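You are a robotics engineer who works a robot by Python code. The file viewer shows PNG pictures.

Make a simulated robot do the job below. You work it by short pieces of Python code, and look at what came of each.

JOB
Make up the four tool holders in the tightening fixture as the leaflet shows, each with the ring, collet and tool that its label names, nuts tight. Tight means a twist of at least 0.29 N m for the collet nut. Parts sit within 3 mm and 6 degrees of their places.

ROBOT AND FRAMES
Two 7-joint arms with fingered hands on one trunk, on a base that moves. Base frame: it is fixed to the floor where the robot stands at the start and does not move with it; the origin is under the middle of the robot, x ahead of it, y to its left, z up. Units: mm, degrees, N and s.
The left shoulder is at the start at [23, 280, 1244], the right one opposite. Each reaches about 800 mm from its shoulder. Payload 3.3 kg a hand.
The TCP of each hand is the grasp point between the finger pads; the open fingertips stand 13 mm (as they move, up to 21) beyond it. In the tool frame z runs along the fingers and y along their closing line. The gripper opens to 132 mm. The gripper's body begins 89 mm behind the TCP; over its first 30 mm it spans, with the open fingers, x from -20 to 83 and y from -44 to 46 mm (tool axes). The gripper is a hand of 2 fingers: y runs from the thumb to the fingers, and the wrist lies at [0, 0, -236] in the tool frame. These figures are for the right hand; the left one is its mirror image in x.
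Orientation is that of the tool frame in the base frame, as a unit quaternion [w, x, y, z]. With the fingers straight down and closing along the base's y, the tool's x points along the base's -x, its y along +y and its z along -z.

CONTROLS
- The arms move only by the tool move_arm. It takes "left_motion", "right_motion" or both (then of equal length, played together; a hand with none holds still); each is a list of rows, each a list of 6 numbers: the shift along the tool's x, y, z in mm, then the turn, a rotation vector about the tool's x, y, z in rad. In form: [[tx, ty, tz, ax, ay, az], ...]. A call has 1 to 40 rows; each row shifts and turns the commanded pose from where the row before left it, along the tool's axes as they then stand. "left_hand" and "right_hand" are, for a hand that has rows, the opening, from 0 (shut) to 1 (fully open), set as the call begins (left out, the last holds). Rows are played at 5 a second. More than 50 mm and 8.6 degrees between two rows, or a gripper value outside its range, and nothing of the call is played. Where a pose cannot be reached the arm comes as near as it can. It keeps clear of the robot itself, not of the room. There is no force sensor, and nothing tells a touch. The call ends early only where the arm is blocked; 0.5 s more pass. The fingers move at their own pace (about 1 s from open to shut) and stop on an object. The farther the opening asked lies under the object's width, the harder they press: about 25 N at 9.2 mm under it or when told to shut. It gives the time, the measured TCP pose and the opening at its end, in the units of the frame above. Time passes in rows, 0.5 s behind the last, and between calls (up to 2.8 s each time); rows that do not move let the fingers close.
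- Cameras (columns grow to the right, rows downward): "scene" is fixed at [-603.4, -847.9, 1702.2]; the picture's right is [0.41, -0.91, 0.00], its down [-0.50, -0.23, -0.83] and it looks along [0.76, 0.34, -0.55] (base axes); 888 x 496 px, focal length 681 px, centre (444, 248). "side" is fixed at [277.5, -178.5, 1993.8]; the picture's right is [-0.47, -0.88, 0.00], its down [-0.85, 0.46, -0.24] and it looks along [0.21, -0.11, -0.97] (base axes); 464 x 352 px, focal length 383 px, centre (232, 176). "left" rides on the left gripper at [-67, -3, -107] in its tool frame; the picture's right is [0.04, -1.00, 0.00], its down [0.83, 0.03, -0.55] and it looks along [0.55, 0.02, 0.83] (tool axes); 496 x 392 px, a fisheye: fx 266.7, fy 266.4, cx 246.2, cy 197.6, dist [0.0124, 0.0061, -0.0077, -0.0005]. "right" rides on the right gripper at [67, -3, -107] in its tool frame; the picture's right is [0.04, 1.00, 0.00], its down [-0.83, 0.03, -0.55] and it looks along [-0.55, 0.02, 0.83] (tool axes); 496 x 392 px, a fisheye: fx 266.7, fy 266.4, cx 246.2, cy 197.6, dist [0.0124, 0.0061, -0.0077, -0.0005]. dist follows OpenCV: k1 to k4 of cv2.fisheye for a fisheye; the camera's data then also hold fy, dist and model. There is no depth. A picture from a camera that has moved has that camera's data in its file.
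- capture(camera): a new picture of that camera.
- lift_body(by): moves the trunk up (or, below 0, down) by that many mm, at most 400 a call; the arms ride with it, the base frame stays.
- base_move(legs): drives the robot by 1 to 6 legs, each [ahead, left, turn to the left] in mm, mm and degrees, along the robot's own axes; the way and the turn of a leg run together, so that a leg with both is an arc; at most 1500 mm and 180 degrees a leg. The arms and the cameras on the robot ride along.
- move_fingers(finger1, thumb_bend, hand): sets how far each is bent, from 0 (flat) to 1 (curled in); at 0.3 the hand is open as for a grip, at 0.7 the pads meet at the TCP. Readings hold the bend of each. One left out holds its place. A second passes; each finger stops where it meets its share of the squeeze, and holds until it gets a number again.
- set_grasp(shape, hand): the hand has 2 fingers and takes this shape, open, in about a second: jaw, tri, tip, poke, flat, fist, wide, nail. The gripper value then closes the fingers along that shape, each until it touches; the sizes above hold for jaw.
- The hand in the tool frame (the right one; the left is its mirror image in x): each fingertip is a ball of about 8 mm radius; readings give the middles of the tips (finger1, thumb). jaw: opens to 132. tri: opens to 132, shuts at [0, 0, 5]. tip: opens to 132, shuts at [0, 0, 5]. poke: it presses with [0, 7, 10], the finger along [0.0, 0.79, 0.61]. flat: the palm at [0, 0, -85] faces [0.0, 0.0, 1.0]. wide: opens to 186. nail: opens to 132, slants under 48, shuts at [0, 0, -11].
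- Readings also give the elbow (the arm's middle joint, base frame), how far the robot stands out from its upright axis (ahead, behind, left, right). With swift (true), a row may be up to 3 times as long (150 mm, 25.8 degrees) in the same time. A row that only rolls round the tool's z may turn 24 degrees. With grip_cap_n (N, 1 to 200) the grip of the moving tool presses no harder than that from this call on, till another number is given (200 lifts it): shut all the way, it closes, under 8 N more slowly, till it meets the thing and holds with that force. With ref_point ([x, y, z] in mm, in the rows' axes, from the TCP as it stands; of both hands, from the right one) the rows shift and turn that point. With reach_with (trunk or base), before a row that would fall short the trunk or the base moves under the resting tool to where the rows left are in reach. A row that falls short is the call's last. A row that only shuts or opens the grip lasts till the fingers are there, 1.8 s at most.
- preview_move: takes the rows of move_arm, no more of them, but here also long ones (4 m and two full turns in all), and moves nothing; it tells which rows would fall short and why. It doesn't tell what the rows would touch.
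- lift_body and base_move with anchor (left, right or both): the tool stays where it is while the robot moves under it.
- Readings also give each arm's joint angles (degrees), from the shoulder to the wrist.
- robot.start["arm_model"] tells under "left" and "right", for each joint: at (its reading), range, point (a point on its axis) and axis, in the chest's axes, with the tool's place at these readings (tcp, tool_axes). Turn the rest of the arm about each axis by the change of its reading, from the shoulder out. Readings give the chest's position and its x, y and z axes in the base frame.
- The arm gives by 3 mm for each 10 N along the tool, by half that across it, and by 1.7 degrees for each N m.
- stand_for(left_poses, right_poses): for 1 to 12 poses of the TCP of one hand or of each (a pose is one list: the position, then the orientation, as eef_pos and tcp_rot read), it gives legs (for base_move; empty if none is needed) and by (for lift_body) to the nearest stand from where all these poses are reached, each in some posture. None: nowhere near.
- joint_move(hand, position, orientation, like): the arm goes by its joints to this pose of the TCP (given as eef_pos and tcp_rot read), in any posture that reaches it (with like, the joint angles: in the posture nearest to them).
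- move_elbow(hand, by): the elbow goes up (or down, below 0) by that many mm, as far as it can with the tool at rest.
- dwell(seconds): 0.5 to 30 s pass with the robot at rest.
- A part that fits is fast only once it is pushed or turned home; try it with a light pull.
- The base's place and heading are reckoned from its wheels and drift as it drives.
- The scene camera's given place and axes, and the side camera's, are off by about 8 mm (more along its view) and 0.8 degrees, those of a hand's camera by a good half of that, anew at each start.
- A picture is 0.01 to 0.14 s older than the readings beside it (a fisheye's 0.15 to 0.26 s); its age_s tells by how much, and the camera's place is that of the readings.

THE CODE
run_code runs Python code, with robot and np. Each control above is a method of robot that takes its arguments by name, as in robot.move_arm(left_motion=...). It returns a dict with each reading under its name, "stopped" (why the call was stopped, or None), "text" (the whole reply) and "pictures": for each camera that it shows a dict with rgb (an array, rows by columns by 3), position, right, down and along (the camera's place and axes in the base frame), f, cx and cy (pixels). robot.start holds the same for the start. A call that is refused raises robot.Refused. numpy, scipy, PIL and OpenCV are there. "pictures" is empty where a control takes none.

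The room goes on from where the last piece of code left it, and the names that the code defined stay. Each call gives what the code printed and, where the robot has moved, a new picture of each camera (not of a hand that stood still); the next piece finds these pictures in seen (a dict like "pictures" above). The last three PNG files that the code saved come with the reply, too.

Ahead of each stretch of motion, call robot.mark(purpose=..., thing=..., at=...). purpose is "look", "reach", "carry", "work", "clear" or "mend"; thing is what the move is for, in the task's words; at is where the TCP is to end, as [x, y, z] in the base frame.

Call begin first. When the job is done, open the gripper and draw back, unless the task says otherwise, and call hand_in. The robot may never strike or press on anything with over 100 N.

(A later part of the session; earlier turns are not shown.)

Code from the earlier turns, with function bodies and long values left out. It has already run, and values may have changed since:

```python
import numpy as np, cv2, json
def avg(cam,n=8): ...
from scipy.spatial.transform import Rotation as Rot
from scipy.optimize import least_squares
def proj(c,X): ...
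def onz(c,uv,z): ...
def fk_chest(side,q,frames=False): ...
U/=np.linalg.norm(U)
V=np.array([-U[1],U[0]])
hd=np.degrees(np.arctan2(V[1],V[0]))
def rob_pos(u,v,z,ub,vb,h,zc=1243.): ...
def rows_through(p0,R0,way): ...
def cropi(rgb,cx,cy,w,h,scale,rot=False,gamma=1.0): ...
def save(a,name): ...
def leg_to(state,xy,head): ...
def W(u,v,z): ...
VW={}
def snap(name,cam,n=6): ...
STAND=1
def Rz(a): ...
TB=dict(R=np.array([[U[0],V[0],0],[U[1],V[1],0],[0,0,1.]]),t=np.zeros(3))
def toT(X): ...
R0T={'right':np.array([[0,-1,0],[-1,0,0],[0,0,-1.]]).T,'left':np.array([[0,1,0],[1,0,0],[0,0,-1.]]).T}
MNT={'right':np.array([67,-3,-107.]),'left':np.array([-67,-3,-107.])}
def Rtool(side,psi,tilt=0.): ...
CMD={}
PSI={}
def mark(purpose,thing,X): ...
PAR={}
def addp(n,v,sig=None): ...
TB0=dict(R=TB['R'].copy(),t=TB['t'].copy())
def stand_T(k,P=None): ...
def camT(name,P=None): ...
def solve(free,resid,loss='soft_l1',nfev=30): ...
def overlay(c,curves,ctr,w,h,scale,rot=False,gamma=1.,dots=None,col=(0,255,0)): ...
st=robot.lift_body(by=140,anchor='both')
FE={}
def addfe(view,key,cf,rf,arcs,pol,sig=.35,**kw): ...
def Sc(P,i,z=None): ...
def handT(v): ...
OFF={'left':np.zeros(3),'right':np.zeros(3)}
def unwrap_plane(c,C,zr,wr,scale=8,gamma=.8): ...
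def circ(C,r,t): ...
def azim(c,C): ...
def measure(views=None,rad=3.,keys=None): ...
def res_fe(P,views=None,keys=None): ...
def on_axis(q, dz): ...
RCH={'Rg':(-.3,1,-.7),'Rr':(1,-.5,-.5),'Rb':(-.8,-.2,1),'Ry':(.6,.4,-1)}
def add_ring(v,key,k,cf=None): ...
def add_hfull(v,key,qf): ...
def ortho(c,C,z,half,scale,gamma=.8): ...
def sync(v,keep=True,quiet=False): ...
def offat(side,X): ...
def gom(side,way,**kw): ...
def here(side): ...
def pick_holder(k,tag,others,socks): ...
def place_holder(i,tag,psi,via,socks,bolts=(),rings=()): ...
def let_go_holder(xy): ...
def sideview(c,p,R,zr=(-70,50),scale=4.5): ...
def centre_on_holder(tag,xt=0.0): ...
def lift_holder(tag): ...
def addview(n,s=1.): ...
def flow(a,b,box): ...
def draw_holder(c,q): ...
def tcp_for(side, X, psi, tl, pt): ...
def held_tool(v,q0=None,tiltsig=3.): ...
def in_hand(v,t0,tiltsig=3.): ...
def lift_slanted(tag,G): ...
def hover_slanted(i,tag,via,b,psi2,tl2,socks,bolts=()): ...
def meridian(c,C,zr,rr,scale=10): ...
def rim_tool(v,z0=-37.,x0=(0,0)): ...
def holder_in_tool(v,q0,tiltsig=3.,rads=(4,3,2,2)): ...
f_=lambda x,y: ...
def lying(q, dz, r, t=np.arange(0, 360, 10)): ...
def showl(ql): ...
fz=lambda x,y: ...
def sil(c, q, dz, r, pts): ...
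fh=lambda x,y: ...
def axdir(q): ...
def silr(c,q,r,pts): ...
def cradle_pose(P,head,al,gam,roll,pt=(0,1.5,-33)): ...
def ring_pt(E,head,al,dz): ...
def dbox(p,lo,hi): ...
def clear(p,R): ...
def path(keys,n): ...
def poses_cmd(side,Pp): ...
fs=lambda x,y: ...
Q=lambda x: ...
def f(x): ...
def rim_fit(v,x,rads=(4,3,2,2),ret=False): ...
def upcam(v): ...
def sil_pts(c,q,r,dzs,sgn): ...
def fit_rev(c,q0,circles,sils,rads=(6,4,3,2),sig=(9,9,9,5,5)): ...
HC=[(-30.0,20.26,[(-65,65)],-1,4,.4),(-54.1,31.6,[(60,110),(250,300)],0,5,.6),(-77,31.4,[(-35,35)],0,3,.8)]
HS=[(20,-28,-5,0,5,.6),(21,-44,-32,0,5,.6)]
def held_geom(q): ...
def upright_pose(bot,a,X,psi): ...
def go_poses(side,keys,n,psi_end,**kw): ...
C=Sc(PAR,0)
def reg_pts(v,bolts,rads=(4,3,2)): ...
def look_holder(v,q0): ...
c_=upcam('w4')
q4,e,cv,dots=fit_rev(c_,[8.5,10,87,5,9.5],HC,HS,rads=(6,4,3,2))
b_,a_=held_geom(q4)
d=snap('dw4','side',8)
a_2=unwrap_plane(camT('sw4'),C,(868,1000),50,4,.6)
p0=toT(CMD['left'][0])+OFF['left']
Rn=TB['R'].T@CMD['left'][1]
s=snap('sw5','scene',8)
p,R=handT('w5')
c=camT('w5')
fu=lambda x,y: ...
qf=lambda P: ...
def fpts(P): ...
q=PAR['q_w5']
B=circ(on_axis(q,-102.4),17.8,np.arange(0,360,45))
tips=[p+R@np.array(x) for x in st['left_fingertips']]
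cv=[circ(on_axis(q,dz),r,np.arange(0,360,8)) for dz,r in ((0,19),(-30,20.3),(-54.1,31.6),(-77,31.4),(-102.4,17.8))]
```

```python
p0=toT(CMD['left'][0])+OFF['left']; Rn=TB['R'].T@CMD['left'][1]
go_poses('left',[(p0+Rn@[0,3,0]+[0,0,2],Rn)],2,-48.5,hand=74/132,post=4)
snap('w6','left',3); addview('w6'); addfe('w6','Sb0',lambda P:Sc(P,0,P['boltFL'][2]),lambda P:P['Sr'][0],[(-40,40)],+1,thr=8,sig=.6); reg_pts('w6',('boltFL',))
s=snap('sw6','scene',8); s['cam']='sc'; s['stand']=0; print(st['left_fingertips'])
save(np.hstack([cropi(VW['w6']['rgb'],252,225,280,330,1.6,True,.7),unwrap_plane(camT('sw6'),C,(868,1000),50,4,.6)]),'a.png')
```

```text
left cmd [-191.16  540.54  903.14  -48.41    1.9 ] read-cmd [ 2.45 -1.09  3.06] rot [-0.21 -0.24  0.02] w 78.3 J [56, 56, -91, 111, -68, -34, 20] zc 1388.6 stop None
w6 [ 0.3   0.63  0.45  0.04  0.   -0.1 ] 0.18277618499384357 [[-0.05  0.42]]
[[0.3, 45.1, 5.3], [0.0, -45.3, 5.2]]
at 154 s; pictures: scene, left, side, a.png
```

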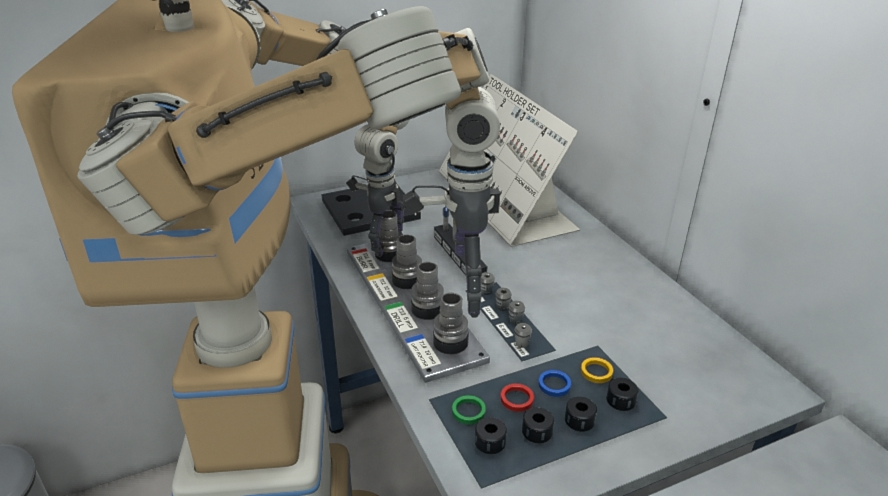

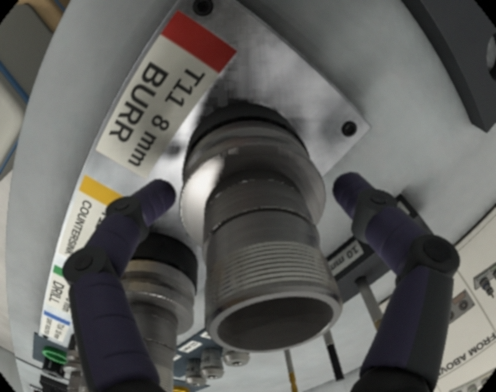

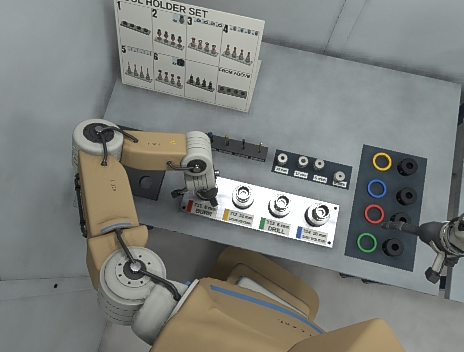

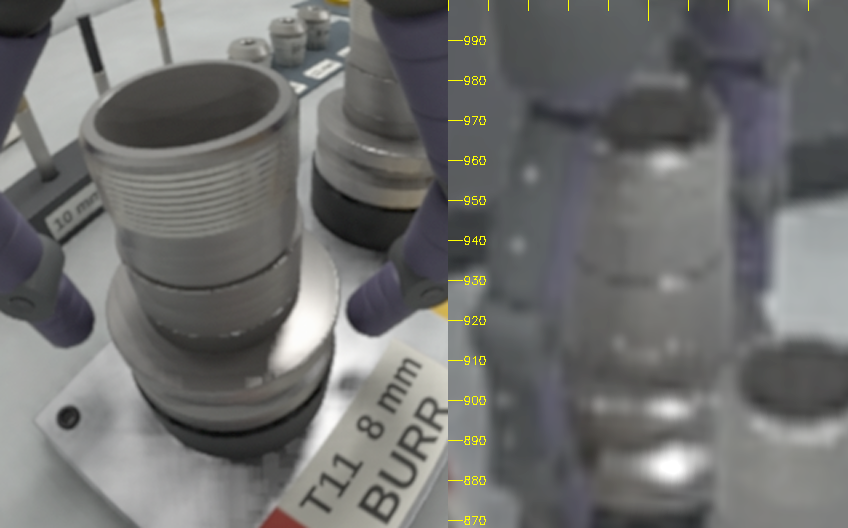

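```python
v='w6'; addp('q_w6',[C[0],C[1],970.5,0,0],[5,5,9,.3,.3]); qf=lambda P:P['q_w6']
addfe(v,'heldi',lambda P:on_axis(qf(P),0),lambda P:P['Hg'][1],[(-180,175)],+1,thr=6)
addfe(v,'heldg',lambda P:on_axis(qf(P),-30),lambda P:20.26,[(-65,65)],-1,thr=4)
for rad in (8,5,3,2): measure([v],rad,'held'); solve(['q_w6'],lambda P:res_fe(P,[v],'held'))
print('T11 top',PAR['q_w6'])
for i in range(4):
    n='top%d'%i; addp(n,[*Sc(PAR,i)[:2],970],[.7,.7,9]); addfe('sw6','top%d'%i,lambda P,n=n:P[n],lambda P:16.26,[(-180,175)],+1,thr=6)
    for rad in (3,2): measure(['sw6'],rad,n); solve([n],lambda P:res_fe(P,['sw6'],n))
    print(i,PAR[n]); FE.pop(('sw6',n)); PAR.pop(n)
# right-hand stand: preview with targets moved into the present robot frame
def prev_stand(side,T,ub,vb,h,zc):
    x,y,hh=st['robot x, y, heading']; Rr=Rz(hh); way=[]
    for u_,v_,z_,psi_,tl_ in T:
        X=rob_pos(u_,v_,z_,ub,vb,h,zc)+[4.3,0,st['chest position'][2]]; Rt=Rz(-90-h)@Rtool(side,psi_,tl_)
        way.append((Rr@X+[x,y,0],Rr@Rt))
    return robot.preview_move(**{side+'_motion':rows_through(*CMD[side],way)})['text'].split('\n')[0][:150]
T=[(306,496,900,0,0),(306,496,862,0,0),(306,496,990,0,0),(146,536,1000,0,0),(146,536,1060,0,0),(387,749,920,0,0),(387,749,872,0,0),(387,749,1000,0,0),(-185,536,1060,0,0),(-185,536,920,0,0),(-185,536,1000,0,0),(-160,685,1000,0,0),(-160,685,930,0,0),(13,679,930,0,0),(13,679,880,0,0)]
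for s_ in [(-78,178,20,1243),(-78,178,20,1300),(-70,200,18,1320),(-60,210,20,1350),(-80,215,15,1320),(-45,185,28,1330)]:
    print(s_,prev_stand('right',T,*s_))
```

```text
T11 top [-184.55  536.73  970.     -0.91   -1.02]
0 [-185.3   536.74  969.67]
1 [-75.14 536.36 970.45]
2 [ 35.15 536.33 970.69]
3 [145.57 536.52 970.73]
(-78, 178, 20, 1243) right hand would fall short: row 1, 4, 7, 9, 10, 11, 12, 13, 14, 15 (row 1: joint 3, 5 at its end (1 is at the shoulder); short by 45.0 mm and 2.0 deg
(-78, 178, 20, 1300) right hand would fall short: row 6, 7, 8, 9, 10, 11, 12, 13, 14, 15 (row 6: joint 1 at its end (1 is at the shoulder); short by 21.0 mm and 0.0 degree
(-70, 200, 18, 1320) right hand would fall short: row 4, 5, 6, 7, 8, 9, 10, 11, 12, 13, 14, 15 (row 4: joint 4, 5 at its end (1 is at the shoulder); short by 155.0 mm and 
(-60, 210, 20, 1350) right hand would fall short: row 4, 5, 6, 7, 8, 9, 10, 11, 12, 13, 14, 15 (row 4: joint 4 at its end (1 is at the shoulder); short by 166.0 mm and 0.0
(-80, 215, 15, 1320) right hand would fall short: row 4, 5, 6, 7, 8, 9, 10, 11, 12, 13, 14, 15 (row 4: joint 4, 5 at its end (1 is at the shoulder); short by 146.0 mm and 
(-45, 185, 28, 1330) right hand would fall short: row 3, 4, 5, 6, 7, 9, 10, 11, 12, 13, 14, 15 (row 3: joint 4 at its end (1 is at the shoulder); short by 29.0 mm and 0.0
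at 154 s; pictures: scene, side
```

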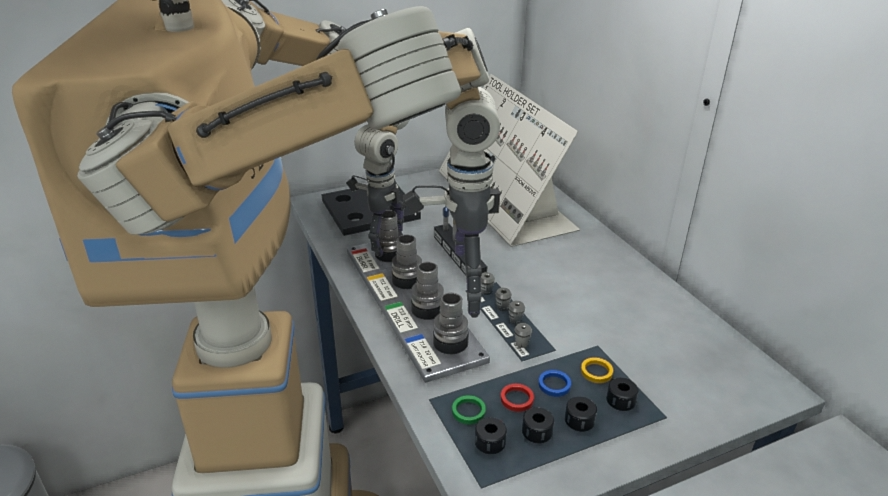

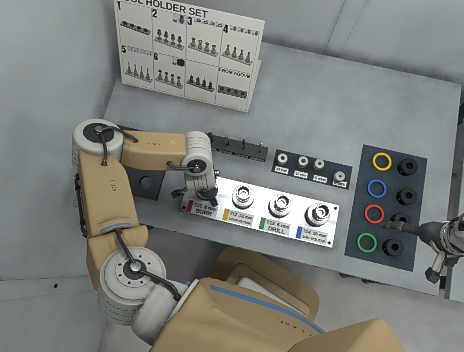

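```python
def pv(T,s_):
    T=[tuple(a)+(0,0)[len(a)-3:] for a in T]; t_=prev_stand('right',T,*s_)
    return 'ok' if t_.startswith('every') else t_[29:].split(';')[0][:75]
pre=[(290,600,1020)]
ringsA=pre+[(314,585,862),(314,585,900),(230,610,990),(-185,560,1000),(-185,536,990),(-185,536,918),(-185,536,1000),(200,660,1000),(313,750,900),(313,750,862),(313,750,900),(200,680,990),(-75,536,990),(-75,536,918)]
ringsB=pre+[(306,496,900),(306,496,862),(306,500,895),(270,590,950),(150,610,995),(35,536,990),(35,536,918),(35,536,1000),(310,663,900),(310,663,862),(310,663,900),(200,600,990),(146,536,990),(146,536,918),(146,536,1000)]
col=pre+[(188,665,880),(188,665,930),(100,600,1015),(-185,536,1015),(-185,536,965),(-185,536,1015),(13,679,930),(13,679,880),(13,679,940),(146,536,1015),(146,536,965)]
tools=pre+[(-160,685,1000),(-160,685,935),(-160,685,1000),(146,536,1065),(146,536,1000),(146,536,1065),(-109,685,935),(-185,536,1065),(-185,536,1000),(-210,685,1000),(-210,685,925)]
nuts=pre+[(387,749,872),(387,749,920),(200,660,1070),(-75,536,1075),(-75,536,965),(-75,536,1075),(250,620,1050),(377,500,900),(377,500,872),(377,500,900),(300,600,1000),(146,580,1075),(146,536,1075),(146,536,965),(146,560,1075),(-185,536,1075)]
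for b in [(-97,161,17.6),(-80,175,18),(-85,170,23),(-100,190,14),(-60,150,26)]:
    for zc in (1280,1320,1360):
        print(b,zc,'|',' | '.join(pv(T,(*b,zc)) for T in (ringsA,ringsB,col,tools,nuts)))
```

```text
(-97, 161, 17.6) 1280 | ok | ok | ok | row 3, 4, 11, 12 (row 3: the arm would meet the robot's body | row 2, 3, 9, 10, 11, 12 (row 2: joint 3 at its end (1 is at the shoulder)
(-97, 161, 17.6) 1320 | ok | ok | ok | row 2, 3, 4, 11, 12 (row 2: the arm can't take that pose from this posture | row 2, 3 (row 2: joint 3 at its end (1 is at the shoulder)
(-97, 161, 17.6) 1360 | row 11 (row 11: joint 3 at its end (1 is at the shoulder) | ok | ok | row 2, 3, 4, 11, 12 (row 2: joint 3 at its end (1 is at the shoulder) | row 2, 3 (row 2: joint 3 at its end (1 is at the shoulder)
(-80, 175, 18) 1280 | ok | ok | ok | row 2, 3, 4, 11, 12 (row 2: the arm would meet the robot's body | row 9, 10, 11, 12 (row 9: joint 3, 5 at its end (1 is at the shoulder)
(-80, 175, 18) 1320 | ok | ok | ok | row 2, 3, 4, 11, 12 (row 2: the arm would meet the robot's body | ok
(-80, 175, 18) 1360 | ok | ok | ok | row 2, 3, 4, 11, 12 (row 2: the arm would meet the robot's body | row 2 (row 2: joint 3 at its end (1 is at the shoulder)
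(-85, 170, 23) 1280 | row 1, 2 (row 1: joint 3, 5 at its end (1 is at the shoulder) | row 1, 2, 3, 4, 5 (row 1: joint 3, 5 at its end (1 is at the shoulder) | row 1 (row 1: joint 3, 5 at its end (1 is at the shoulder) | row 1, 11, 12 (row 1: joint 3, 5 at its end (1 is at the shoulder) | row 1, 2, 8, 9, 10, 11, 12, 13 (row 1: joint 3, 5 at its end (1 is at the s
(-85, 170, 23) 1320 | row 1 (row 1: joint 3, 5 at its end (1 is at the shoulder) | row 1, 2 (row 1: joint 3, 5 at its end (1 is at the shoulder) | row 1 (row 1: joint 3, 5 at its end (1 is at the shoulder) | row 1, 11, 12 (row 1: joint 3, 5 at its end (1 is at the shoulder) | row 1, 9, 10, 11, 12 (row 1: joint 3, 5 at its end (1 is at the shoulder)
(-85, 170, 23) 1360 | ok | ok | ok | row 11, 12 (row 11: the arm would meet the robot's body | ok
(-100, 190, 14) 1280 | ok | ok | ok | row 2, 3, 4, 11, 12 (row 2: the arm would meet the robot's body | row 9, 10, 11, 12 (row 9: joint 3, 5 at its end (1 is at the shoulder)
(-100, 190, 14) 1320 | ok | ok | ok | row 2, 3, 4, 11, 12 (row 2: the arm would meet the robot's body | row 2 (row 2: joint 3 at its end (1 is at the shoulder)
(-100, 190, 14) 1360 | ok | ok | ok | row 2, 3, 4, 11, 12 (row 2: the arm would meet the robot's body | row 2, 3 (row 2: joint 3 at its end (1 is at the shoulder)
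(-60, 150, 26) 1280 | row 1, 2 (row 1: joint 3, 5 at its end (1 is at the shoulder) | row 1, 2, 3, 4, 5 (row 1: joint 3, 5 at its end (1 is at the shoulder) | row 1 (row 1: joint 3, 5 at its end (1 is at the shoulder) | row 1, 11, 12 (row 1: joint 3, 5 at its end (1 is at the shoulder) | row 1, 2, 8, 9, 10, 11, 12, 13 (row 1: joint 3, 5 at its end (1 is at the s
(-60, 150, 26) 1320 | row 1 (row 1: joint 3, 5 at its end (1 is at the shoulder) | row 1, 2 (row 1: joint 3, 5 at its end (1 is at the shoulder) | row 1 (row 1: joint 3, 5 at its end (1 is at the shoulder) | row 1, 3, 11, 12 (row 1: joint 3, 5 at its end (1 is at the shoulder) | row 1, 9, 10, 11, 12 (row 1: joint 3, 5 at its end (1 is at the shoulder)
(-60, 150, 26) 1360 | ok | ok | ok | row 3, 4, 11, 12 (row 3: joint 3 at its end (1 is at the shoulder) | ok
at 154 s; pictures: scene, side
```

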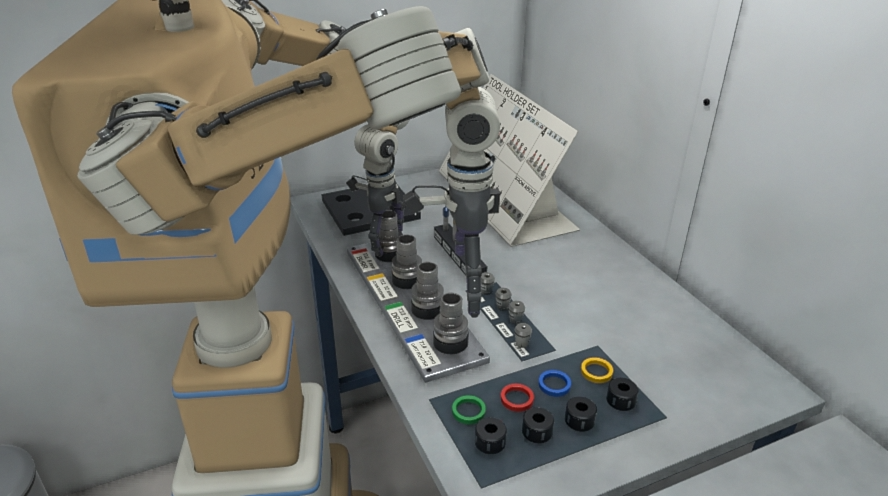

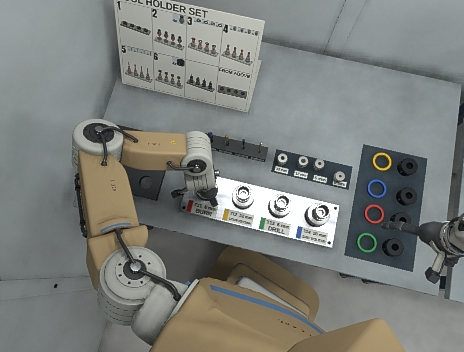

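```python
def robot_frame(X):
    x,y,hh=st['robot x, y, heading']; return Rz(-hh)@(np.array(X)-[x,y,0])
def from_robot(a,l,z):
    x,y,hh=st['robot x, y, heading']; return toT(Rz(hh)@np.array([a,l,z])+[x,y,0])
Pk=from_robot(285,190,1085); print(Pk)
mark('clear','tool holder',Pk)
c=here('left')
go_poses('left',[(np.r_[C[:2]+[-1,1],935],Rtool('left',-48.5,0)),(np.r_[C[:2],1000],Rtool('left',-45,0)),(np.r_[-130,530,1055],Rtool('left',-30,0)),(Pk,Rtool('left',-18,0))],14,-18)
el=robot_frame(st['left_elbow']); print('elbow',el,'u at new stand',-85-el[0]*np.sin(np.radians(23))-el[1]*np.cos(np.radians(23)),st['stands out'])
```

```text
[ -35.89  489.67 1085.  ]
left cmd [ -41.1   492.91 1082.42  -18.     -0.  ] read-cmd [ 1.62 -1.82  5.38] rot [-0.11 -0.02 -0.07] w 78.3 J [106, 26, -110, 131, -71, 3, 102] zc 1390.1 stop None
elbow [ 287.17  381.99 1456.6 ] u at new stand -548.8320332241661 [422.0, 301.0, 451.0, 386.0]
at 158 s; pictures: scene, left, side
```

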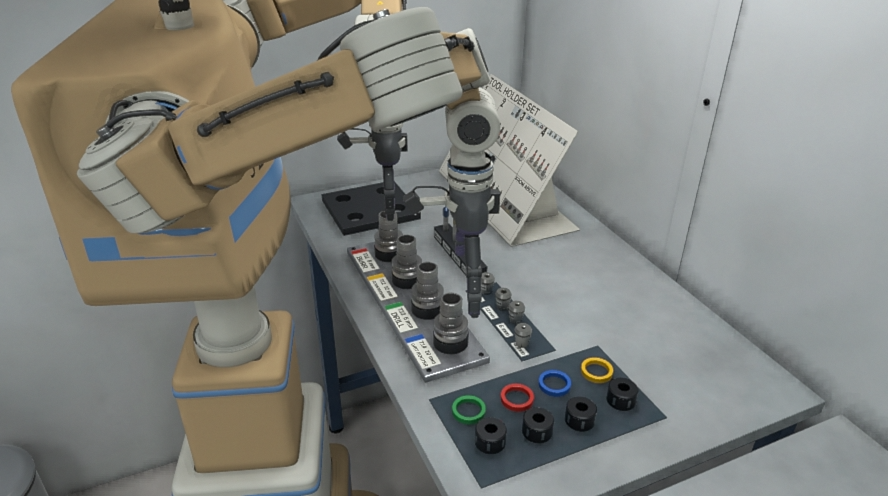

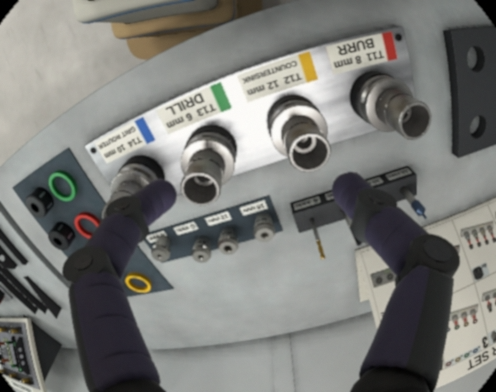

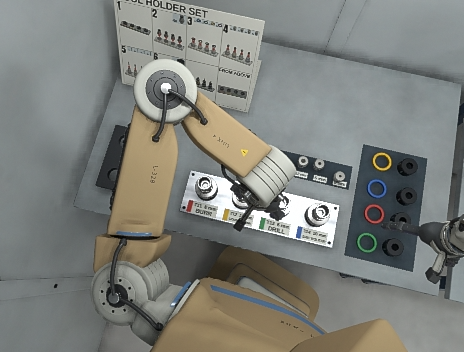

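```python
import inspect
np.set_printoptions(precision=2,suppress=True,linewidth=170)
for k,v in PAR.items():
    if not k.startswith('v_') and not k.startswith('p_'): print(k,np.round(v,2),end='; ')
print(); print(list(VW.keys())); print(RCH, STAND)
```

```text
st0 [3.39 3.64 0.12]; st1 [-0.09  4.1   0.39]; m_left [-3.39 -3.12  4.56 -0.28 -0.14  0.18]; m_right [ 3.72  3.45 -2.33 -0.01 -0.35  0.03]; m_sc [ 1.87 -6.42 -7.69  0.55  0.59 -0.  ]; m_sd [ 5.7  -3.41  0.82 -0.15 -0.12  0.18]; N3 [389.9  579.86 886.06]; C1 [ 12.82 679.44 895.44]; T3top [-110.79  686.77  954.99]; mat4 [251.37 446.37 852.53]; T1top [-210.86  686.8   951.27]; N4 [378.39 499.19 885.69]; C3 [121.75 689.62 893.92]; T2b [-160.14  686.41  882.59]; T3b [-109.1   685.54  884.42]; cm2 [229.78 641.85 852.51]; T4b [-59.73 685.83 882.9 ]; mat2 [450.66 796.77 852.55]; C2 [ 73.32 686.35 894.5 ]; mat1 [251.33 795.93 852.5 ]; C4 [188.81 666.02 893.69]; boltFL [-238.49  572.99  867.99]; T2top [-160.01  685.47  958.28]; boltNR [198.34 468.89 867.94]; cm1 [ -9.49 642.31 852.26]; mat3 [450.54 447.29 852.52]; boltNL [-238.67  468.85  867.94]; boltFR [198.49 573.01 867.93]; T4top [-60.36 686.32 960.63]; T1b [-209.69  683.74  884.64]; N1 [387.98 748.73 885.72]; N2 [397.14 657.92 885.8 ]; S [-185.51  110.29  536.02  889.08]; Sr [33.21 19.49]; xH_nr [-370.09  515.55]; xH_fr [-370.32  625.68]; xH_nl [-262.05  605.32]; xH_fl [-470.24  625.41]; Hg [954.81  16.24  18.98 900.76  31.57 927.22  12.17]; Hg2 [ -68.     31.6   -30.03   20.26 -103.     17.5 ]; q_l9 [-368.77  516.93 1002.68    0.03    0.09]; xRg [305.96 496.07]; xRr [314.15 584.62]; xRb [310.46 662.68]; xRy [313.08 750.06]; Rgeo [865.23  27.85  21.62 855.71]; q_la [ 148.15  534.76 1003.28    0.32    1.23]; q_l6 [-370.08  515.57  954.8    -0.11    0.09]; q_lb [144.59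 535.56 970.26  -0.18  -0.69]; q_lc [144.51 536.37 970.04  -0.22   0.12]; q_h2d [-369.32  625.73 1004.15   -0.03    0.8 ]; q_h2e [  34.69  534.07 1002.78   -0.3    -0.31]; q_h2f [ 33.89 536.33 970.24  -0.27  -0.02]; q_h3d [-470.43  514.69 1003.02    1.53   -1.91]; q_h3g [-470.35  512.68  954.53   -0.5    -2.57]; q_h3m [-469.62  515.55  954.12    0.13   -0.82]; q_h3b [-469.89  515.51  953.81    0.05    0.01]; q_h3c [-469.57  513.28  962.32    1.18   -1.17]; q_h3e [ -72.49  531.94 1004.41   -0.71    0.55]; q_ly [-79.93 515.71 978.92  -2.74 -10.8 ]; q_w5 [-185.9   559.52  979.21    0.57   15.61]; q_w6 [-184.55  536.73  970.     -0.91   -1.02]; 
['l1', 'r1', 'sd1', 'sc1', 'rh', 'sc', 'sd', 'l2', 'l3', 'l4', 's4', 'l5', 's5', 'd5', 'l6', 'l7', 'l8', 'l9', 's9', 'la', 'ra', 'sa', 'lb', 'sb', 'lc', 'h2a', 'h2b', 'h2c', 'h2d', 'h2s', 'h2e', 'h2f', 'h3a', 'h3b', 'h3c', 'h3d', 'h3s', 'h3g', 's3g', 'h3h', 'h3c2', 'h3k', 's3k', 'd3k', 'h3m', 'h3n', 'h3e', 'dx', 'sx', 'h4a', 't0', 't1', 't2', 't3', 't4', 'h4d', 'h4s', 'h4e', 'sy', 'ry', 'ly', 'dy', 'h4g', 'sz', 'dz', 'la1', 'la2', 'u0', 'u1', 'u3', 'u4', 'su4', 'u5', 'su5', 'u6', 'su6', 'du6', 'u7', 'u8', 'u9', 'w1', 'sw1', 'w2', 'sw2', 'w3', 'w4', 'sw4', 'dw4', 'w5', 'sw5', 'w6', 'sw6']
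{'Rg': (-0.3, 1, -0.7), 'Rr': (1, -0.5, -0.5), 'Rb': (-0.8, -0.2, 1), 'Ry': (0.6, 0.4, -1)} 1
at 158 s; pictures: none, as the robot has not moved
```

```python
print(hd,U,V,TB0,R0T,MNT,OFF,PSI)
a=avg('scene',4); b=avg('side',4); c=avg('right',4)
save(cv2.resize(a['rgb'],None,fx=1.6,fy=1.6,interpolation=cv2.INTER_CUBIC),'a.png')
save(cv2.resize(b['rgb'],None,fx=2.4,fy=2.4,interpolation=cv2.INTER_CUBIC),'b.png')
save(cv2.resize(c['rgb'],None,fx=2.4,fy=2.4,interpolation=cv2.INTER_CUBIC)[::-1,::-1].copy(),'c.png')
```

```text
-42.29233494601877 [-0.67 -0.74] [ 0.74 -0.67] {'R': array([[-0.67,  0.74,  0.  ],
       [-0.74, -0.67,  0.  ],
       [ 0.  ,  0.  ,  1.  ]]), 't': array([0., 0., 0.])} {'right': array([[ 0., -1.,  0.],
       [-1.,  0.,  0.],
       [ 0.,  0., -1.]]), 'left': array([[ 0.,  1.,  0.],
       [ 1.,  0.,  0.],
       [ 0.,  0., -1.]])} {'right': array([  67.,   -3., -107.]), 'left': array([ -67.,   -3., -107.])} {'left': array([ 5.21, -3.24,  2.58]), 'right': array([0., 0., 0.])} {'left': -18}
at 158 s; pictures: a.png, b.png, c.png
```

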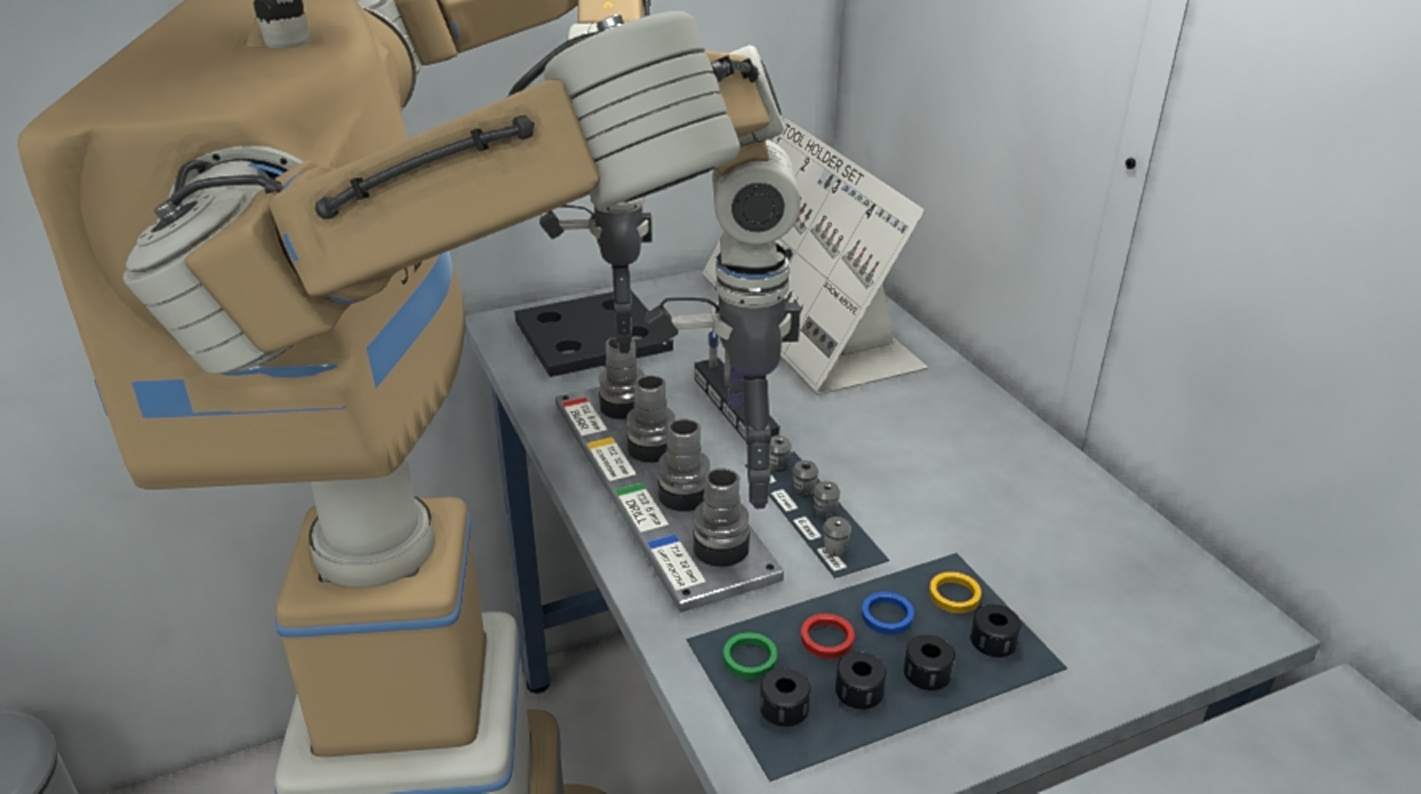

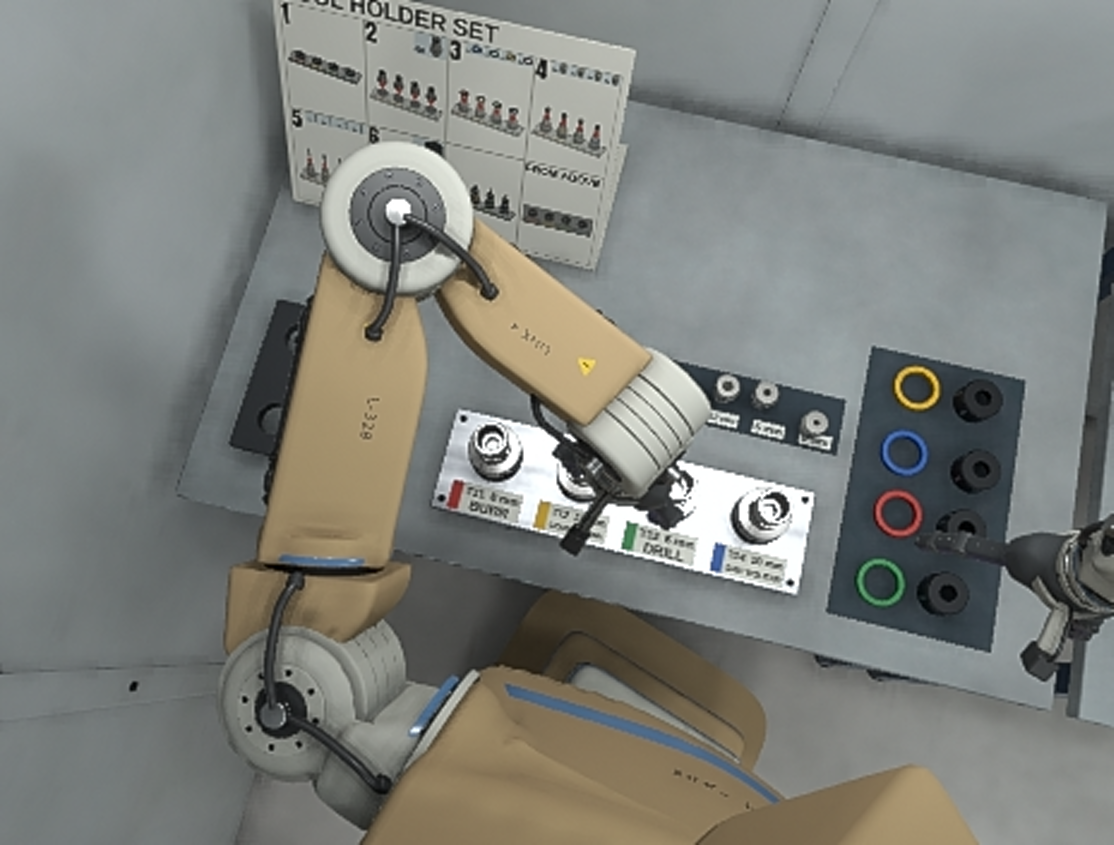

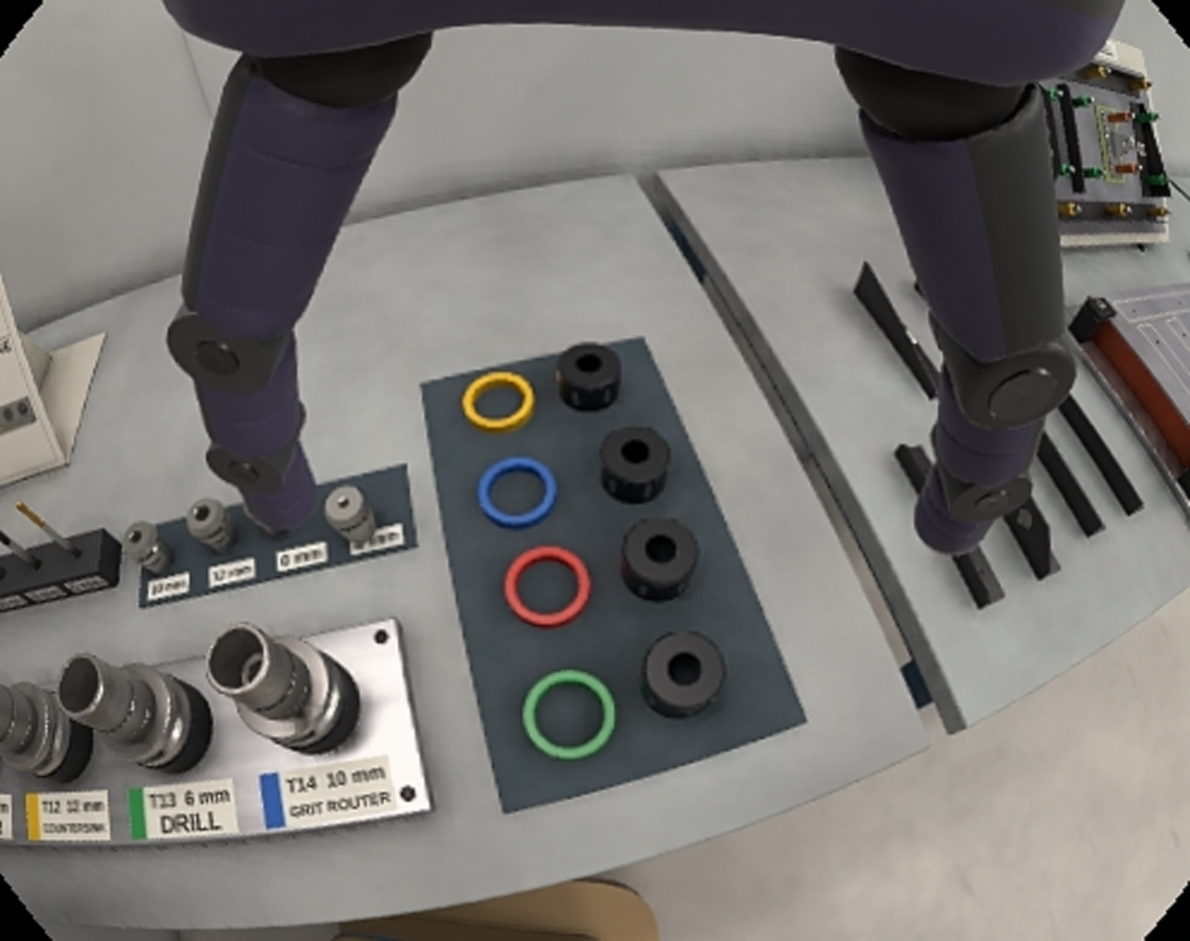

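```python
AM=robot.start['arm_model']
print({k:(v if k!='joints' else None) for k,v in AM['left'].items()} if isinstance(AM['left'],dict) else AM['left'])
print(AM['left'].get('joints') if isinstance(AM['left'],dict) else '')
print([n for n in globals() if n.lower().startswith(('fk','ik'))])
```

```text
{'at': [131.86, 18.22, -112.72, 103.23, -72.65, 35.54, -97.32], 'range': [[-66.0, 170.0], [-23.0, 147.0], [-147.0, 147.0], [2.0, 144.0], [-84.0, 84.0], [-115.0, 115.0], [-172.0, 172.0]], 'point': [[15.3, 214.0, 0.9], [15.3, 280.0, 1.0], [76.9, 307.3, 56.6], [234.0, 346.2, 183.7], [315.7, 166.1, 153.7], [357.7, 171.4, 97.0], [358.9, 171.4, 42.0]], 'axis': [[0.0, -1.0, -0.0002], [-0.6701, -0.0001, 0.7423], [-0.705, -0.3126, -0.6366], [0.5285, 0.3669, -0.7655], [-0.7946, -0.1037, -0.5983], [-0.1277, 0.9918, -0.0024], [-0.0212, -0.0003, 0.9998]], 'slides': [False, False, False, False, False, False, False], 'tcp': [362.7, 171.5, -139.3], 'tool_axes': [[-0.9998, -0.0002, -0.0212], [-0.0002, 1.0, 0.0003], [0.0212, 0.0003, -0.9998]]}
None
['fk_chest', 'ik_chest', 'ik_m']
at 158 s; pictures: none, as the robot has not moved
```

```python
def fam(side,pos,R,q0,j=0,rng=np.arange(60,171,10)):
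    rg=np.array(AM[side]['range']); out=[]
    for a in rng:
        def f(q):
            p,Rt=fk_chest(side,q); return np.r_[p-pos,200*Rot.from_matrix(Rt@R.T).as_rotvec(),3*(q[j]-a),1e-3*(q-q0)]
        r=least_squares(f,q0); q=r.x; P_=fk_chest(side,q,True)[2]
        out.append((q,P_,np.linalg.norm(r.fun[:7]),np.min(np.minimum(q-rg[:,0],rg[:,1]-q))))
    return out
q0=np.array(st['left_joint angles']); p0,R0=fk_chest('left',q0); print(p0)
for d in ([0,0,0],[0,-60,0],[40,-60,20],[0,-100,40]):
    print('shift',d)
    for q,P_,e,m in fam('left',p0+d,R0,q0):
        if e<1: print(np.round(q),'elbow',np.round(P_[3]),'wall',round(0.39*P_[3][0]+.92*P_[3][1]),'margin',round(m))
```

```text
[ 275.78  194.36 -299.99]
shift [0, 0, 0]
[  60.   17.  -47.  128. -132.   -5.  102.] elbow [ 272.  344. -124.] wall 423 margin -48
[  70.   24.  -62.  129. -117.   -3.  101.] elbow [280. 374. -80.] wall 453 margin -33
[  80.   27.  -75.  130. -103.   -1.  101.] elbow [284. 389. -38.] wall 469 margin -19
[ 90.  29. -88. 130. -91.   1. 101.] elbow [285. 394.   3.] wall 474 margin -7
[ 100.   28. -102.  131.  -79.    2.  102.] elbow [283. 391.  43.] wall 470 margin 5
[ 110.   25. -115.  131.  -66.    3.  103.] elbow [277. 380.  85.] wall 457 margin 13
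[ 120.   19. -129.  131.  -51.    4.  104.] elbow [268. 355. 128.] wall 431 margin 13
[ 130.    9. -144.  132.  -32.    5.  105.] elbow [252. 310. 171.] wall 383 margin 3
[ 140.  -13. -167.  132.    1.    6.  108.] elbow [217. 208. 200.] wall 276 margin -20
shift [0, -60, 0]
[  60.    4.  -50.  118. -136.  -11.  108.] elbow [ 278.  278. -128.] wall 365 margin -52
[  70.   11.  -63.  120. -119.   -6.  106.] elbow [293. 309. -86.] wall 399 margin -35
[  80.   14.  -76.  122. -105.   -3.  106.] elbow [301. 326. -41.] wall 417 margin -21
[ 90.  16. -89. 123. -91.   1. 107.] elbow [303. 332.   3.] wall 424 margin -7
[ 100.   15. -101.  124.  -78.    3.  108.] elbow [300. 329.  47.] wall 420 margin 6
[ 110.   12. -113.  125.  -64.    6.  109.] elbow [291. 317.  91.] wall 405 margin 19
[ 120.    7. -126.  125.  -48.    8.  112.] elbow [276. 292. 134.] wall 376 margin 19
[ 130.   -2. -139.  126.  -29.    9.  115.] elbow [251. 251. 172.] wall 328 margin 8
[ 140.  -18. -156.  126.   -3.   10.  119.] elbow [210. 180. 195.] wall 248 margin -9
shift [40, -60, 20]
[  60.   -2.  -38.  104. -147.  -19.  101.] elbow [ 278.  252. -124.] wall 341 margin -63
[  70.    8.  -55.  107. -126.  -10.   96.] elbow [295. 298. -83.] wall 390 margin -42
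[  80.   14.  -70.  110. -110.   -4.   95.] elbow [302. 322. -39.] wall 414 margin -26
[ 90.  16. -84. 112. -96.   2.  95.] elbow [303. 333.   5.] wall 425 margin -12
[100.  16. -97. 114. -83.   7.  97.] elbow [299. 334.  49.] wall 424 margin 1
[ 110.   14. -110.  115.  -68.   11.  100.] elbow [290. 325.  92.] wall 412 margin 16
[ 120.   10. -124.  117.  -53.   15.  103.] elbow [275. 305. 134.] wall 388 margin 23
[ 130.    1. -138.  118.  -33.   18.  108.] elbow [252. 267. 173.] wall 344 margin 9
[ 140.  -14. -157.  119.   -5.   19.  115.] elbow [214. 198. 199.] wall 266 margin -10
shift [0, -100, 40]
[  60.  -12.  -39.  110. -152.  -12.  115.] elbow [ 270.  200. -119.] wall 289 margin -68
[  70.   -2.  -53.  113. -132.   -6.  110.] elbow [294. 245. -81.] wall 340 margin -48
[  80.    4.  -66.  115. -115.    0.  109.] elbow [305. 273. -37.] wall 370 margin -31
[  90.    7.  -78.  117. -101.    5.  109.] elbow [308. 289.   8.] wall 386 margin -17
[100.   8. -90. 118. -87.   9. 110.] elbow [303. 294.  53.] wall 389 margin -3
[ 110.    8. -101.  120.  -73.   13.  112.] elbow [292. 291.  97.] wall 381 margin 11
[ 120.    5. -113.  121.  -58.   16.  114.] elbow [274. 278. 139.] wall 362 margin 23
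[ 130.   -1. -125.  122.  -41.   18.  117.] elbow [248. 254. 176.] wall 330 margin 22
[ 140.   -9. -138.  122.  -22.   20.  121.] elbow [213. 215. 206.] wall 281 margin 9
[ 150.  -23. -152.  123.    4.   20.  126.] elbow [168. 155. 217.] wall 208 margin -5
at 158 s; pictures: none, as the robot has not moved
```

```python
c=camT('sw6')
for z in (0,200,350,500): print(z,onz(c,[[33,462],[10,447],[48,495]],z))
print('base outline now',onz(c,[[172,480],[345,450],[348,490]],200))
save(cropi(a['rgb'],200,420,400,150,3,gamma=.7),'a.png')
for k in (0,1): print(k,stand_T(k))
```

```text
0 [[-775.66 -455.46    0.  ]
 [-871.04 -524.95    0.  ]
 [-622.8  -408.89    0.  ]]
200 [[-564.29 -388.34  200.  ]
 [-648.52 -449.71  200.  ]
 [-429.28 -347.21  200.  ]]
350 [[-405.75 -338.    350.  ]
 [-481.63 -393.28  350.  ]
 [-284.14 -300.95  350.  ]]
500 [[-247.22 -287.66  500.  ]
 [-314.74 -336.85  500.  ]
 [-139.01 -254.69  500.  ]]
base outline now [[-347.94  -47.4   200.  ]
 [-258.27  404.67  200.  ]
 [-127.01  372.18  200.  ]]
0 (array([[-0.67,  0.74,  0.  ],
       [-0.74, -0.67,  0.  ],
       [ 0.  ,  0.  ,  1.  ]]), array([ 0.41, -4.96,  0.  ]))
1 (array([[-0.67,  0.74,  0.  ],
       [-0.74, -0.67,  0.  ],
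       [ 0.  ,  0.  ,  1.  ]]), array([ 3.1 , -2.69,  0.  ]))
at 158 s; pictures: a.png
```

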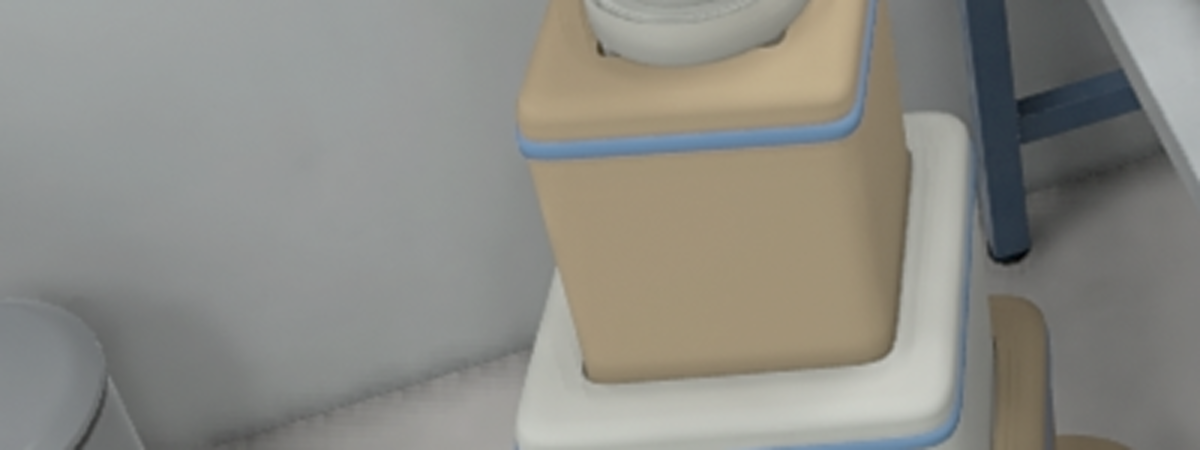

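```python
robot.mark(purpose='clear',thing='left arm, away from the wall',at=st['left_eef_pos'])
st=robot.move_elbow(hand='left',by=90)
print(st['text'][:300]); e=robot_frame(st['left_elbow']); print(e,0.39*e[0]+.92*e[1],st['left_joint angles'],st['stands out'])
q=np.array(st['left_joint angles']); P_=fk_chest('left',q,True)[2]; print(P_,P_[:,:2]@[.39,.92])
```

```text
time_s: 158.8
left_eef_pos: [391.0, -301.9, 1087.5]
left_tcp_rot: [0.0, 0.867, -0.499, 0.0]
left_width: 78.3
left_shape: jaw
left_bend: [0.47, 0.47]
left_fingertips: [[0.3, 45.1, 5.3], [0.0, -45.3, 5.2]]
left_joint angles: [127.6, 12.5, -139.9, 131.8, -38.0, 5.3, 104.9]
left_elbow: [495.9, -217.6, 1
[ 264.89  326.61 1547.6 ] 403.79029106050217 [127.6, 12.5, -139.9, 131.8, -38.0, 5.3, 104.9] [422.0, 301.0, 396.0, 386.0]
[[  15.3   214.      0.9 ]
 [  15.31  280.      1.  ]
 [  82.69  298.89   53.28]
 [ 256.29  325.19  160.6 ]
 [ 267.18  196.57    7.81]
 [ 274.1   194.95  -62.6 ]
 [ 274.6   194.95 -117.61]] [202.85 263.57 307.23 399.13 285.04 286.25 286.45]
at 159 s; pictures: scene, side
```

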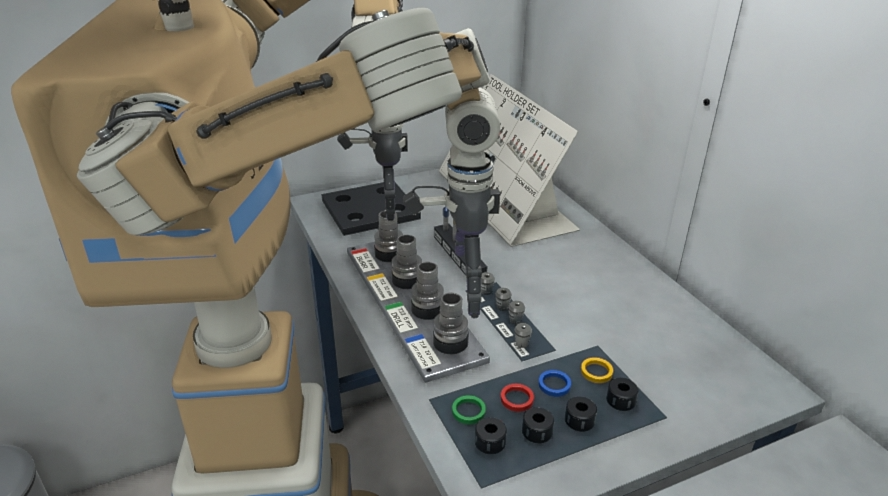

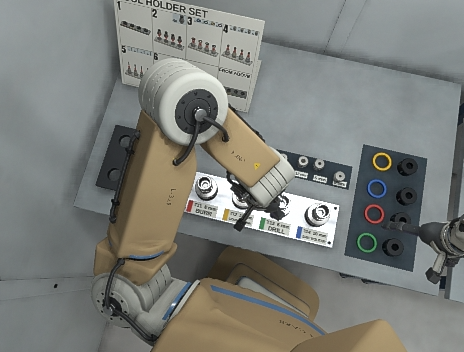

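```python
snap('pre2','right',4)
leg=leg_to(st,W(-85,170,0)[:2],hd+23); print(leg)
mark('reach','rings, collets, tools and nuts (stand for the right hand)',(-97,582,1149))
st=robot.base_move(legs=[leg]); print(st['text'])
```

```text
[15.337855815191542, 145.32671490749746, 40.70766505398123]
time_s: 161.2
left_eef_pos: [514.2, 32.7, 1087.8]
left_tcp_rot: [0.001, 0.986, -0.169, -0.001]
left_width: 78.3
left_shape: jaw
left_bend: [0.47, 0.47]
left_fingertips: [[0.3, 45.1, 5.3], [0.0, -45.3, 5.2]]
left_joint angles: [127.5, 12.7, -139.7, 131.8, -38.1, 5.4, 104.7]
left_elbow: [536.4, 165.6, 1550.0]
right_eef_pos: [494.2, -322.2, 1148.3]
right_tcp_rot: [-0.001, 0.168, 0.986, 0.0]
right_width: 131.9
right_shape: jaw
right_bend: [0.3, 0.3]
right_fingertips: [[-0.2, 73.5, 5.5], [-0.3, -74.0, 5.1]]
right_joint angles: [116.6, 13.8, -113.7, 100.7, -68.7, 22.1, 85.6]
right_elbow: [341.5, -456.3, 1507.6]
trunk travel left (down, up): [-671.0, 90.0]
robot x, y, heading: [184.7, -58.0, -19.3]
stands out: [422.0, 293.0, 396.0, 387.0]
chest position: [186.8, -57.8, 1387.5]
chest axes: [[0.9433, -0.3319, -0.005], [0.3319, 0.9433, 0.0009], [0.0044, -0.0025, 1.0]]
at 161 s; pictures: scene, right, left, side
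```

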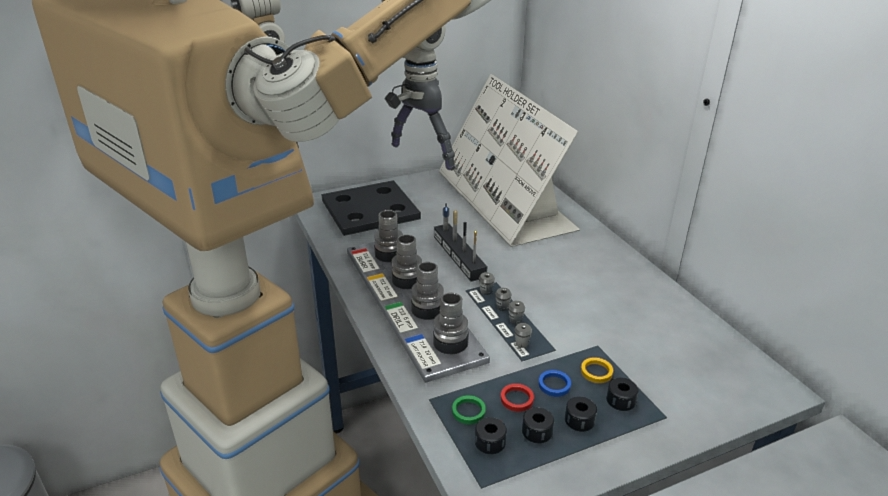

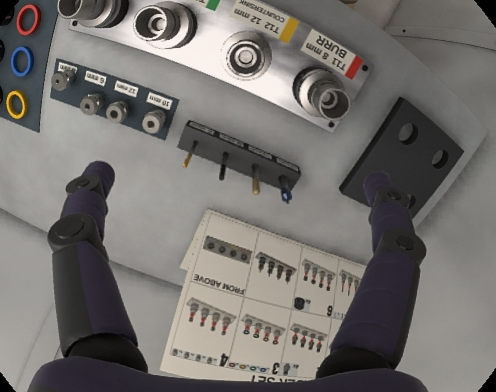

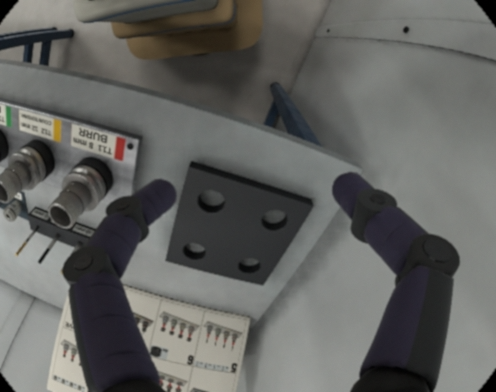

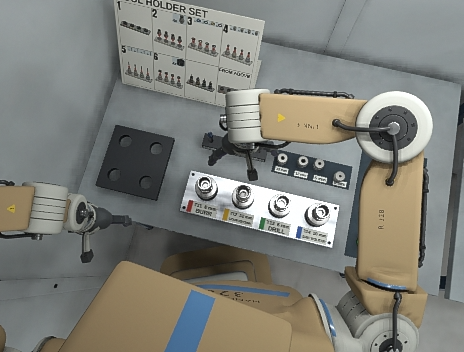

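```python
STAND=2; addp('st2',PAR['st1'],[10,10,1.5])
q=snap('n0','right',16)
for n_,cam,k in (('sn0','scene','sc'),('dn0','side','sd')):
    snap(n_,cam,10); VW[n_]['cam']=k; VW[n_]['stand']=0
save(cropi(q['rgb'],265,300,220,180,6,True,.9),'a.png')
save(cropi(q['rgb'],180,120,300,200,4,True,.7),'b.png')
c=camT('n0'); H=[np.r_[Sc(PAR,i)[:2],970] for i in range(4)]
save(overlay(c,[circ(h,16.26,np.arange(0,360,20)) for h in H]+[np.array([PAR[k] for k in ('boltFL','boltNL','boltFR','C1','C2','C3','C4','T1top','T2top','T3top','T4top')])]+[circ(np.r_[PAR['x'+k],865],27.85,np.arange(0,360,20)) for k in RCH],(248,130),496,260,2.6,True),'c.png')
```

```text
at 161 s; pictures: a.png, b.png, c.png
```

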